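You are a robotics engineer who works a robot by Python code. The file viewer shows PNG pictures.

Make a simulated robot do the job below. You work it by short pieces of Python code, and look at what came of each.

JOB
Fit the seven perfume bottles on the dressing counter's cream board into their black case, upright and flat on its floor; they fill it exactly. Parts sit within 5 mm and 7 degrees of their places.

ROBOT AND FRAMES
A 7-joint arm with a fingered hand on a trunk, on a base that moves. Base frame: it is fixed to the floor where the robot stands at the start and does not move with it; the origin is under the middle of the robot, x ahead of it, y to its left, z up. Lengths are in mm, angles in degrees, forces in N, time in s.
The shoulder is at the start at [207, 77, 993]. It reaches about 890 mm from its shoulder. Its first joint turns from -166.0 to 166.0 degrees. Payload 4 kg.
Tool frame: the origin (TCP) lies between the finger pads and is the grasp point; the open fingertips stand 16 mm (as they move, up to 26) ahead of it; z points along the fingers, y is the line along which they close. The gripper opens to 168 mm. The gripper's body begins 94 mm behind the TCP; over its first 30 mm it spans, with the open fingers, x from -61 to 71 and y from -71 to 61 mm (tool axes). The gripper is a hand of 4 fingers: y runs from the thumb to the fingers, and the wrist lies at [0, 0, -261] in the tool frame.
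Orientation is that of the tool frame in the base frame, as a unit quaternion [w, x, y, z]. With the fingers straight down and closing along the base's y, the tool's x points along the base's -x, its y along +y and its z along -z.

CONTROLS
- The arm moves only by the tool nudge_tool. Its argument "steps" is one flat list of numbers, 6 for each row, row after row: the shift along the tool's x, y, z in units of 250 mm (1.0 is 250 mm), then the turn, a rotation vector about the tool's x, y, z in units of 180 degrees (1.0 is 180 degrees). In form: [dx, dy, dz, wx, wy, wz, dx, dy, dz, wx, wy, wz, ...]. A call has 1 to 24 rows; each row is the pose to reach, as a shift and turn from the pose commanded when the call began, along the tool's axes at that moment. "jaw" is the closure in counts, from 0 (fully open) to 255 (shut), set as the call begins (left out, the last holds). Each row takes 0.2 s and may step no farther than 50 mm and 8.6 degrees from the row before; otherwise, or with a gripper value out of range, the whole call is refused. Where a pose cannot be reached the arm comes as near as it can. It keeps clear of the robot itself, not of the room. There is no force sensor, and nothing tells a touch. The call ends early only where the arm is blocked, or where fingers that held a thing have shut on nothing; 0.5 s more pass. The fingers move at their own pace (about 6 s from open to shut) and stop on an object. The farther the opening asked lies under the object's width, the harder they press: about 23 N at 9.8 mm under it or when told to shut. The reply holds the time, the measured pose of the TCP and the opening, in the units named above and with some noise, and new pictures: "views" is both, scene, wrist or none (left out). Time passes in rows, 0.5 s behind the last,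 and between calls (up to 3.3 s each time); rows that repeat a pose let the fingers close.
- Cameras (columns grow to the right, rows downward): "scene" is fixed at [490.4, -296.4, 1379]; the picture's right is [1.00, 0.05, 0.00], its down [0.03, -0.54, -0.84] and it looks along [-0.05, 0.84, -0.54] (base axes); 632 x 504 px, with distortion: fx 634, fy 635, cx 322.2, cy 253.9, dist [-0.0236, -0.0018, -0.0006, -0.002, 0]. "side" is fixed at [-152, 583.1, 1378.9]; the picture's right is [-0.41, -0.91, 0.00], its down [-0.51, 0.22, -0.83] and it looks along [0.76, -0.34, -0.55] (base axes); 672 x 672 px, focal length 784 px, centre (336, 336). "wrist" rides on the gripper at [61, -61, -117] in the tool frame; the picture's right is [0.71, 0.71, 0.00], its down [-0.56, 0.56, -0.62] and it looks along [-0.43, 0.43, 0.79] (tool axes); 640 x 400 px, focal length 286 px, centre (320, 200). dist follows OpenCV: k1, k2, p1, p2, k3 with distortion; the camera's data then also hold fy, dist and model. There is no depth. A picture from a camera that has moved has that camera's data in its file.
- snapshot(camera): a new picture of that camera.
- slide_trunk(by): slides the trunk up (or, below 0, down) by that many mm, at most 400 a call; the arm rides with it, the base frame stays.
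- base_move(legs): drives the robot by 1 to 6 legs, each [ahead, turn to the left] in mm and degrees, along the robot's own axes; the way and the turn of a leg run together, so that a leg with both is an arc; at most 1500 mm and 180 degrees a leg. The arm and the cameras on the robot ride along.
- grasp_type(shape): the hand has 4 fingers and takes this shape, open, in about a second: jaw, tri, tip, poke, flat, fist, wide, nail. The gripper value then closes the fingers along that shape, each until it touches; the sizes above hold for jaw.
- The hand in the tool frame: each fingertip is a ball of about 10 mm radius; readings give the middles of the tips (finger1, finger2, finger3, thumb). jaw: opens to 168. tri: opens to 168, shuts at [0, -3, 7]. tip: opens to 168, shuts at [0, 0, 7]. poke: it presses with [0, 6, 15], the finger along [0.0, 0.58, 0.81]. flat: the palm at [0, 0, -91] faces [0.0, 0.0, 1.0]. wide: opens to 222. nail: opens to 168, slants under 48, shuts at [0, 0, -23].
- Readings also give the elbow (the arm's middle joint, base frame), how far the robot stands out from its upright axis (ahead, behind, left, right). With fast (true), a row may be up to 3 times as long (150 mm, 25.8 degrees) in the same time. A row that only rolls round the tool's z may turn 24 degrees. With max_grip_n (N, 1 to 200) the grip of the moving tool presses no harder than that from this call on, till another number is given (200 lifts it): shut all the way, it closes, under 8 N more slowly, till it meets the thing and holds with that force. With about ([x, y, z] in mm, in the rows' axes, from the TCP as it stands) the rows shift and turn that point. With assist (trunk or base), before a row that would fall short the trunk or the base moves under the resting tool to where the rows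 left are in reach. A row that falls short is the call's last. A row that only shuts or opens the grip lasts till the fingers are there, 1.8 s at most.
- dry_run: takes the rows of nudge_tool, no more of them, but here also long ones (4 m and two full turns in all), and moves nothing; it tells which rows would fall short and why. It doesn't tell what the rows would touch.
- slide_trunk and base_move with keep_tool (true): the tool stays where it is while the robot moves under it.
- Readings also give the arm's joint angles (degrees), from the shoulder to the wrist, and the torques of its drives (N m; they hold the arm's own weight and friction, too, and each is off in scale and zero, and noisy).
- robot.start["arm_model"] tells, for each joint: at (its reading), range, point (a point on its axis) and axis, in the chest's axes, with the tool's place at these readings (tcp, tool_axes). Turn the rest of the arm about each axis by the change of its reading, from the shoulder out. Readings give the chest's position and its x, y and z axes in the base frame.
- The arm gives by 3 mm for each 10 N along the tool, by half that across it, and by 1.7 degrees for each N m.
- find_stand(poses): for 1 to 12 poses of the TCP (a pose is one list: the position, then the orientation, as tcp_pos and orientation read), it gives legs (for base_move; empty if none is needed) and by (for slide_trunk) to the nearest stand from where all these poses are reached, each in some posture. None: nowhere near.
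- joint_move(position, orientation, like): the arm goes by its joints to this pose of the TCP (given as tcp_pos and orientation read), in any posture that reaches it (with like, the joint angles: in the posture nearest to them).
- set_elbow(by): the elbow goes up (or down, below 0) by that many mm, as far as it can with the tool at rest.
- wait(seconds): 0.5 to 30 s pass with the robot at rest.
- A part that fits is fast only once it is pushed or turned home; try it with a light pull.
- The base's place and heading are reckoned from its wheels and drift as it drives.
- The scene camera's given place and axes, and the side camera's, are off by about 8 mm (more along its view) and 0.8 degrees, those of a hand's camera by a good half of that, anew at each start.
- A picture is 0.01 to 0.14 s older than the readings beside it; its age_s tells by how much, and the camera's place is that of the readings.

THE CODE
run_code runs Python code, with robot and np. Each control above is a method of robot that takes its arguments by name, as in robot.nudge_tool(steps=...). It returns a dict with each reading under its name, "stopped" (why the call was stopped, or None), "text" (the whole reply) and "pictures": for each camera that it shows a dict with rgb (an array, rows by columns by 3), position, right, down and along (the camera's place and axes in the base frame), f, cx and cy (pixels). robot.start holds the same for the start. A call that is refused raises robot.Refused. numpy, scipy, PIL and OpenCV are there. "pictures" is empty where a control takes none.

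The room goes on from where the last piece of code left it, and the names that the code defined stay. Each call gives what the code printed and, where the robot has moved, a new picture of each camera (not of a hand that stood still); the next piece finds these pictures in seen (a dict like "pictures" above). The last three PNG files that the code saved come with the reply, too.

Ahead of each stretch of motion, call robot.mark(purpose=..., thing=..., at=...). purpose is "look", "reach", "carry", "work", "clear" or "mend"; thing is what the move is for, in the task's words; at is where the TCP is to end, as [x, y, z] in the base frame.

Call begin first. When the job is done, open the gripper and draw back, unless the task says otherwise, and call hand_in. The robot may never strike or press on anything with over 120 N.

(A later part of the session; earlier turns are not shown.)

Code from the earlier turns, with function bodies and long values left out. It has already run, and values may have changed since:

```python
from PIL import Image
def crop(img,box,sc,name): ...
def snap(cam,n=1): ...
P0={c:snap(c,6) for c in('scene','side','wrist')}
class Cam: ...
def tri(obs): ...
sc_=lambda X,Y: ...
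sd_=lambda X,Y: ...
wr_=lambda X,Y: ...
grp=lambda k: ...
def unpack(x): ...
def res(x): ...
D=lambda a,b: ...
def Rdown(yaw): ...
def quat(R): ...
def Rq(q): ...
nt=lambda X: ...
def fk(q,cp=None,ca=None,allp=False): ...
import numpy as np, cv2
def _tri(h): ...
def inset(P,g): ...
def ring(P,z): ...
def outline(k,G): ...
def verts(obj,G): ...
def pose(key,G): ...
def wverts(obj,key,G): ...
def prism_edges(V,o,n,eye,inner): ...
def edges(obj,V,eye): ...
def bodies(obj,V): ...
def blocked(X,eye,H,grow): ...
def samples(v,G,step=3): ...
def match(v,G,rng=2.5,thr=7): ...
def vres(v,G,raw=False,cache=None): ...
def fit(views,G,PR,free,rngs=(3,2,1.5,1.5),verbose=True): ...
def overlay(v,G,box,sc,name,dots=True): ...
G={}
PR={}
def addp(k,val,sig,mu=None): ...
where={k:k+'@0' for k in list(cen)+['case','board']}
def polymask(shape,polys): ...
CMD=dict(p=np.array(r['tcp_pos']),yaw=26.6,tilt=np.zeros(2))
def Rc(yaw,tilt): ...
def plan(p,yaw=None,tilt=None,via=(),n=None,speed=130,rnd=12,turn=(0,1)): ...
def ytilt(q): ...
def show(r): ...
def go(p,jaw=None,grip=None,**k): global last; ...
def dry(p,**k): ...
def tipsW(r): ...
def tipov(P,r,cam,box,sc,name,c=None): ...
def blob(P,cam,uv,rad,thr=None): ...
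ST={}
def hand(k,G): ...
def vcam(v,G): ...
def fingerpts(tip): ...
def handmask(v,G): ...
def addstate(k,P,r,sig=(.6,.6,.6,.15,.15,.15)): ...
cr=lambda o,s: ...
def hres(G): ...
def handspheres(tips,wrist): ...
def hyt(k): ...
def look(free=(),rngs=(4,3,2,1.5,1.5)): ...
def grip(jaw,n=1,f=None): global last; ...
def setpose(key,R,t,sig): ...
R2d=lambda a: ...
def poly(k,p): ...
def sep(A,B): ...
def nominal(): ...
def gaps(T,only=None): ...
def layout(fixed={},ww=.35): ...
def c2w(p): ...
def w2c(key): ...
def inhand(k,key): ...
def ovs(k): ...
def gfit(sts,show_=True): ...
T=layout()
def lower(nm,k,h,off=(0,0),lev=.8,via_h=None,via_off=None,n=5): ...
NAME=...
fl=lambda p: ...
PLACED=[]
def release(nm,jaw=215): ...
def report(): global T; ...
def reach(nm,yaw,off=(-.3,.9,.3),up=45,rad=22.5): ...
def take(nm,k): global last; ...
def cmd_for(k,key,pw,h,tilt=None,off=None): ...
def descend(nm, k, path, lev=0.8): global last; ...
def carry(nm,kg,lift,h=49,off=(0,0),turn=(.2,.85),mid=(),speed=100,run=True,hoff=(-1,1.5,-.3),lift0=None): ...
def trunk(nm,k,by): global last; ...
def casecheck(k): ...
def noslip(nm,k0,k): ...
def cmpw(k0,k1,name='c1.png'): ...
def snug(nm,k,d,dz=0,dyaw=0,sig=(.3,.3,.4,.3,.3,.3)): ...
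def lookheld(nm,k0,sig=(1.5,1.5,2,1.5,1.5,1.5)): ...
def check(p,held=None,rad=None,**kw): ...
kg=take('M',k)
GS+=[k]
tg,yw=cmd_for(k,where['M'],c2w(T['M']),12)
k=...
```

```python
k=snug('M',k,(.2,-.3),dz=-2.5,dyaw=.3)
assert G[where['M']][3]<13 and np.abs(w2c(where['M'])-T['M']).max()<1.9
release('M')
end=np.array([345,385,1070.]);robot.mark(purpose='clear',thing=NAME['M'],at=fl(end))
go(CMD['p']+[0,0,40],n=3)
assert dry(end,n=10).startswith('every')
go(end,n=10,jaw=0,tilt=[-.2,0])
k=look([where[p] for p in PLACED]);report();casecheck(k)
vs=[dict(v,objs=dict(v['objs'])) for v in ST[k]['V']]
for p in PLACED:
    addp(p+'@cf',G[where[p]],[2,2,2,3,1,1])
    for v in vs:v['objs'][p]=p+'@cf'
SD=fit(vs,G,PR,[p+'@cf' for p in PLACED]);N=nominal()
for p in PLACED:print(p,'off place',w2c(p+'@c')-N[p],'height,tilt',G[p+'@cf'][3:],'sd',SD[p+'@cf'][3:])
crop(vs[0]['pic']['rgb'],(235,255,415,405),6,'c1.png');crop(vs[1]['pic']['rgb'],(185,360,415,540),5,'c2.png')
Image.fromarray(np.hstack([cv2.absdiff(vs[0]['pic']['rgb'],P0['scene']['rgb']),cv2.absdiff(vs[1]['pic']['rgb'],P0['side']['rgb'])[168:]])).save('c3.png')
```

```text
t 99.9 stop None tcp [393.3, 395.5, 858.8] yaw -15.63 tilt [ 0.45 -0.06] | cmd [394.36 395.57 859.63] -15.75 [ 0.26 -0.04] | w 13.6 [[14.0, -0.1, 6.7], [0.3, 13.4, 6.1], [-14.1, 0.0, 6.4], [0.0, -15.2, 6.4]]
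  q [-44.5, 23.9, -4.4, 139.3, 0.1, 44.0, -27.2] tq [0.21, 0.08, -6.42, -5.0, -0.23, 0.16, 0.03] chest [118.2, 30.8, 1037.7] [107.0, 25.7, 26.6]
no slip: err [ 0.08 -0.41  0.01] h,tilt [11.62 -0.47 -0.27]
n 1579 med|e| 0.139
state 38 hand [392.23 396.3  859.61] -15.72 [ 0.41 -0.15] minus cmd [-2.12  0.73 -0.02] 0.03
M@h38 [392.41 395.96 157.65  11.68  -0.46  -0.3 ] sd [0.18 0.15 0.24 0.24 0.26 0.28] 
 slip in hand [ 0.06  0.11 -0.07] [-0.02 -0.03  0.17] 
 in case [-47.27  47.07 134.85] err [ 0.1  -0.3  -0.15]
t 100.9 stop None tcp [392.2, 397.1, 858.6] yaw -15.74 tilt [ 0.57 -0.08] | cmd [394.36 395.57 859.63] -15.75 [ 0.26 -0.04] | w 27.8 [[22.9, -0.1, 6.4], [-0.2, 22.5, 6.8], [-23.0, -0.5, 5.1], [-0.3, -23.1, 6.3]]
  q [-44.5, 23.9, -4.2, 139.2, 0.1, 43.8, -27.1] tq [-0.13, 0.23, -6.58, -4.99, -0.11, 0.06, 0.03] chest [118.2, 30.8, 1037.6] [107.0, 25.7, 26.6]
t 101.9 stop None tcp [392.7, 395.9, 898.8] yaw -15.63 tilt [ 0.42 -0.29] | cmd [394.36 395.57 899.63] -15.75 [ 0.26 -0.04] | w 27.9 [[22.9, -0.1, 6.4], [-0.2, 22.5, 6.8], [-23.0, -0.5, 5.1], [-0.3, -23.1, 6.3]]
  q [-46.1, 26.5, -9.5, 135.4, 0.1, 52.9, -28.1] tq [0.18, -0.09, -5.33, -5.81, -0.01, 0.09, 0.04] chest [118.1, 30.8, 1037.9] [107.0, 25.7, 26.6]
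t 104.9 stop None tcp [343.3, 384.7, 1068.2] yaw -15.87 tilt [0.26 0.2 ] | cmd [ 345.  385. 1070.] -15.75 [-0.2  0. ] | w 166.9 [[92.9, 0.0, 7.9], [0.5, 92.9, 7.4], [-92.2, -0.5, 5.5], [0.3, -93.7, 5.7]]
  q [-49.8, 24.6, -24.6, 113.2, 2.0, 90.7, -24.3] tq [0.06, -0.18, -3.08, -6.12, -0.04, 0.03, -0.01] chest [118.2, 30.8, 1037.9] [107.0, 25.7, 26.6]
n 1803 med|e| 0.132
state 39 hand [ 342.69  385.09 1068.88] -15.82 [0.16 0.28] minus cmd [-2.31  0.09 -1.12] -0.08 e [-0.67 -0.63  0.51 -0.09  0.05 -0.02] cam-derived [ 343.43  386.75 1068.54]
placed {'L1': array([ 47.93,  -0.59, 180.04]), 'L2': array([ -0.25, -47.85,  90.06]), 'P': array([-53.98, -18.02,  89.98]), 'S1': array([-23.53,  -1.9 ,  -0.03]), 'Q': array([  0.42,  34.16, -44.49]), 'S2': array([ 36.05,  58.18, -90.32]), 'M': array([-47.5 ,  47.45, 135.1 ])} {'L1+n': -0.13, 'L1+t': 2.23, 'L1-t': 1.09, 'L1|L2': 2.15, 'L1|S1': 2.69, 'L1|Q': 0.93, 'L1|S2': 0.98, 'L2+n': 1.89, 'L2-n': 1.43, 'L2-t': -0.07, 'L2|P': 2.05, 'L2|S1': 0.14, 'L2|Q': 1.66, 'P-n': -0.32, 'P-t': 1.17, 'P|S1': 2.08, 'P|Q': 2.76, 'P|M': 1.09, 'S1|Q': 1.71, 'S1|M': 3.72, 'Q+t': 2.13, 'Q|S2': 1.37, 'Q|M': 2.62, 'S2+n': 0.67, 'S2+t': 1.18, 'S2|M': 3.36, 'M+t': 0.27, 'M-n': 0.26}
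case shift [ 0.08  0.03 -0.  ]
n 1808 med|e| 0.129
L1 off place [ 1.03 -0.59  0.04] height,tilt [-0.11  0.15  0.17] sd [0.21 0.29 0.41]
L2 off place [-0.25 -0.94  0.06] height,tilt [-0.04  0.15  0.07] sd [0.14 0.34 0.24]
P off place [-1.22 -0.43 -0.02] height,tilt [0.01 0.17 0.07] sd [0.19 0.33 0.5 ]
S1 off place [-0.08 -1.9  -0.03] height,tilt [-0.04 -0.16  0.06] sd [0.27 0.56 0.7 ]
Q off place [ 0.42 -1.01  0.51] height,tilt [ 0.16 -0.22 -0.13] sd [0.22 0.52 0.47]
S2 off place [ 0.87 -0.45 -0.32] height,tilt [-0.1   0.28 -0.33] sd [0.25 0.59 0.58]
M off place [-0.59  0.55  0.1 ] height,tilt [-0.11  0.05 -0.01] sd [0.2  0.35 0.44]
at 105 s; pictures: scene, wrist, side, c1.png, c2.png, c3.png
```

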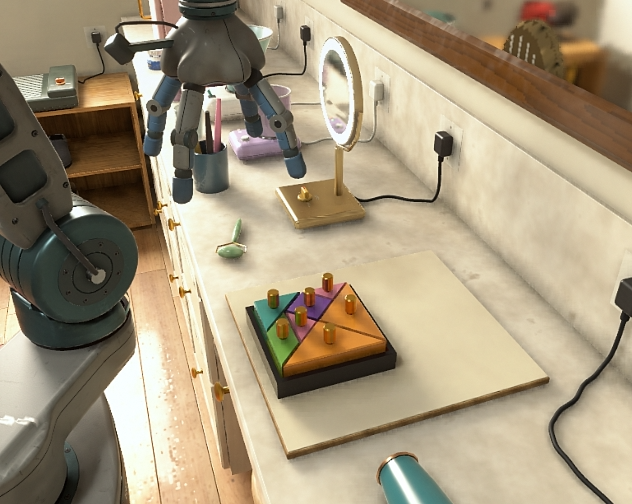

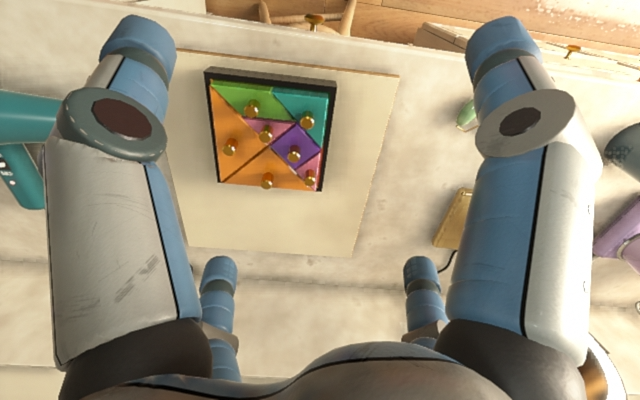

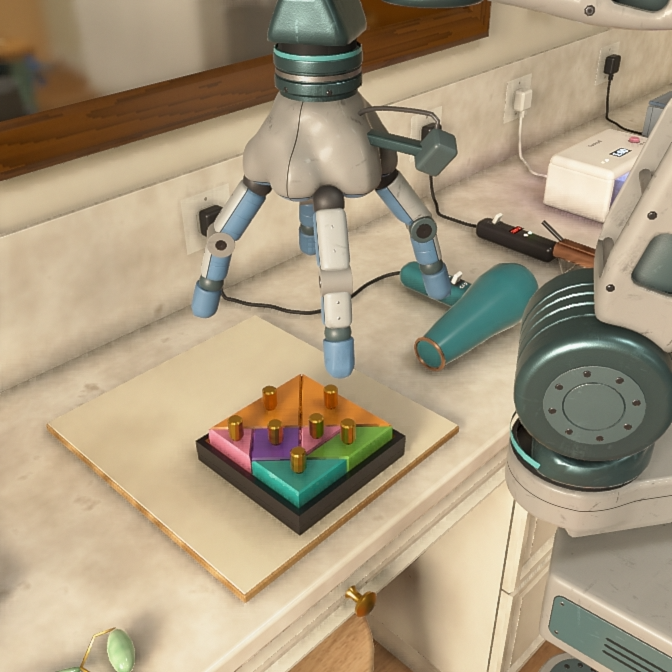

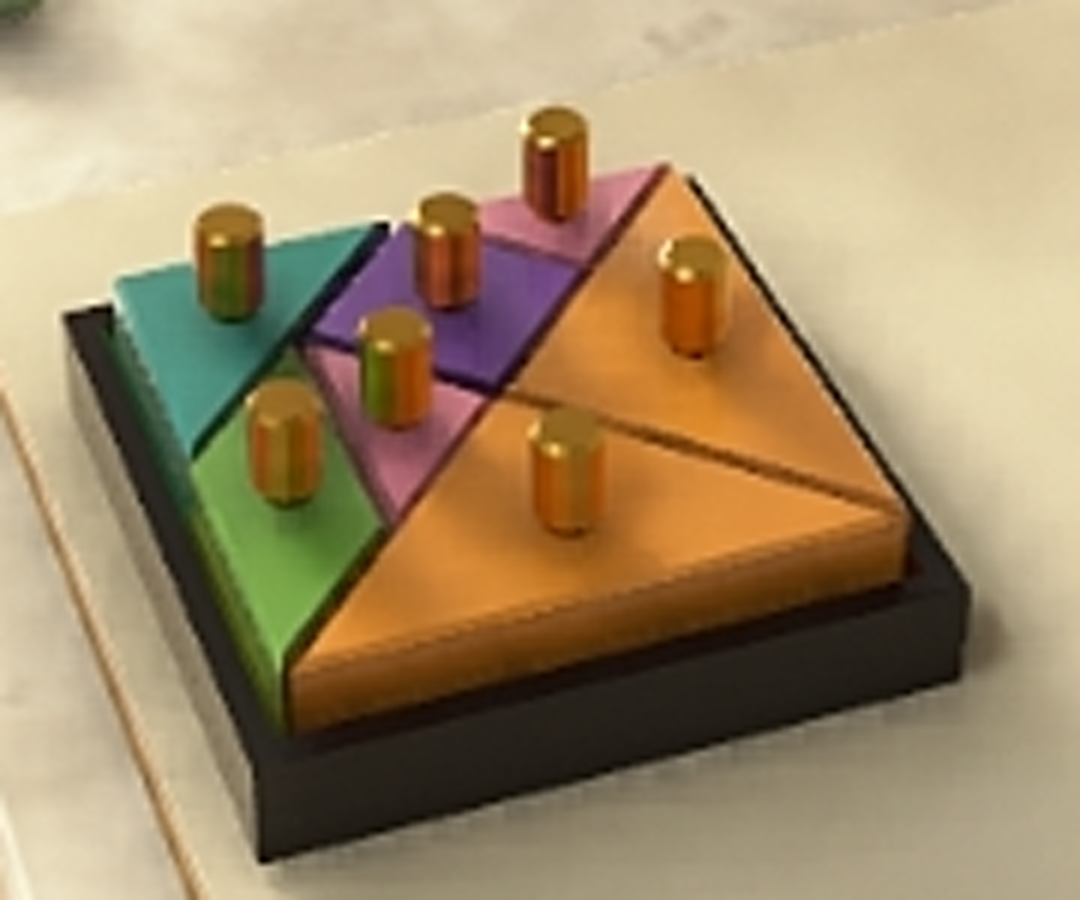

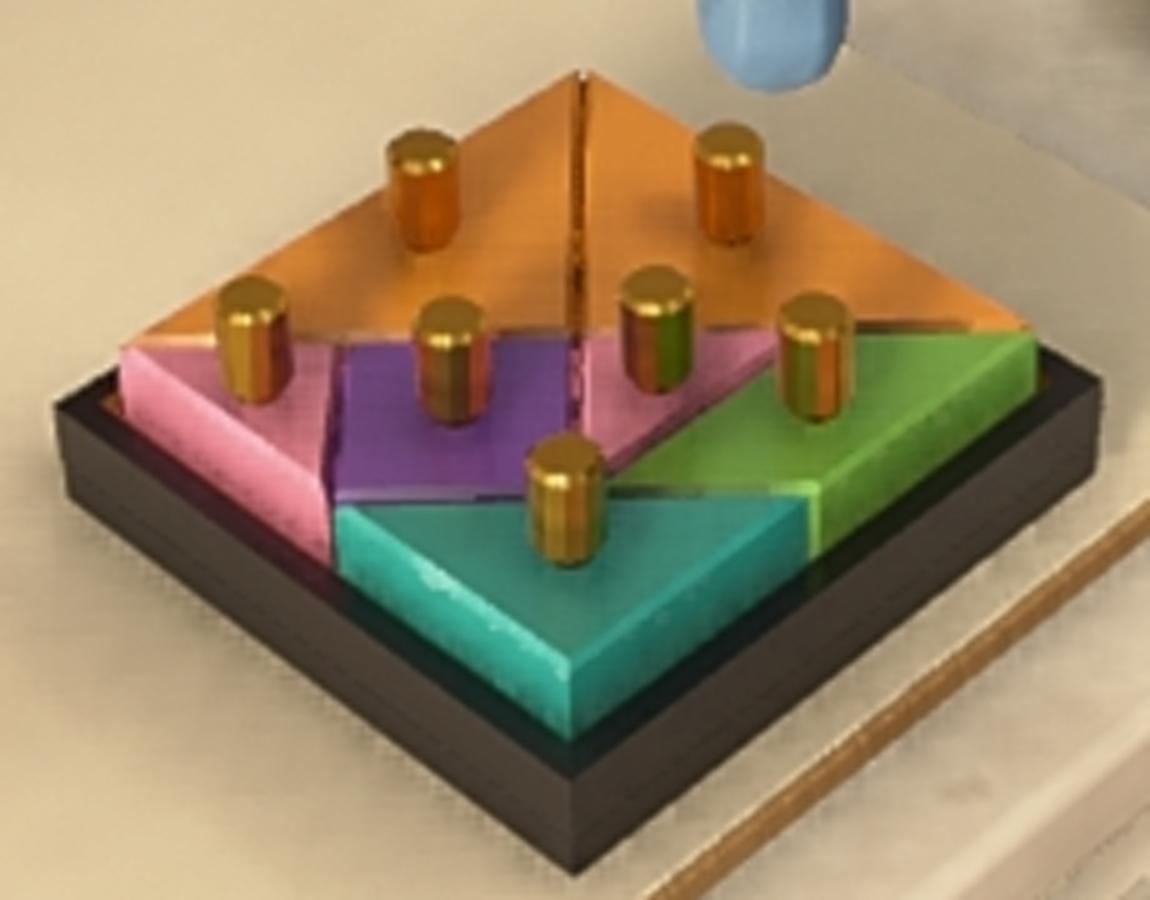

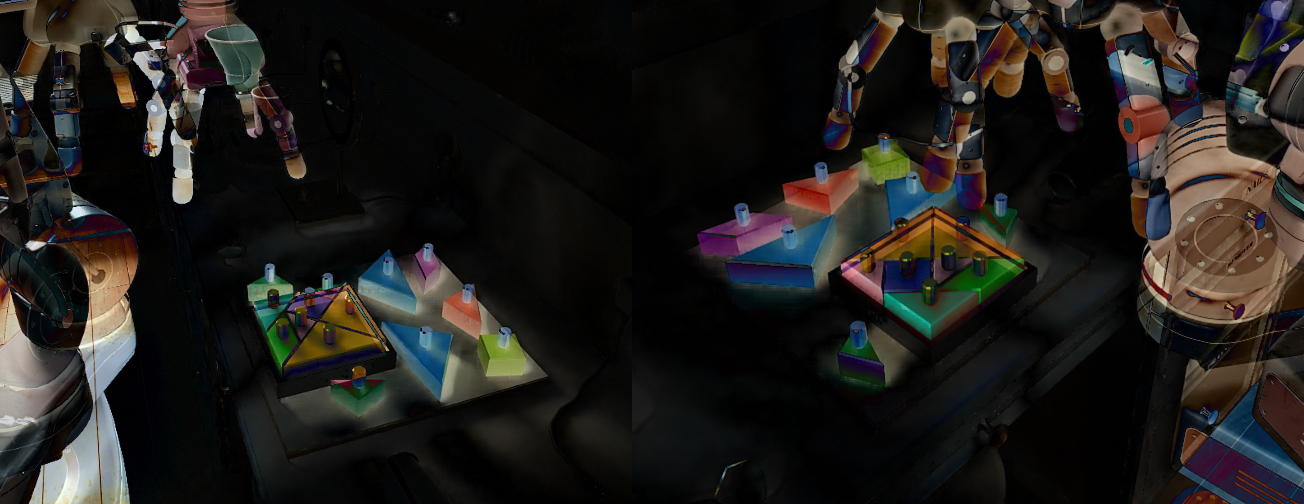

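Request:
hand_in()

```text
Handed in.
```

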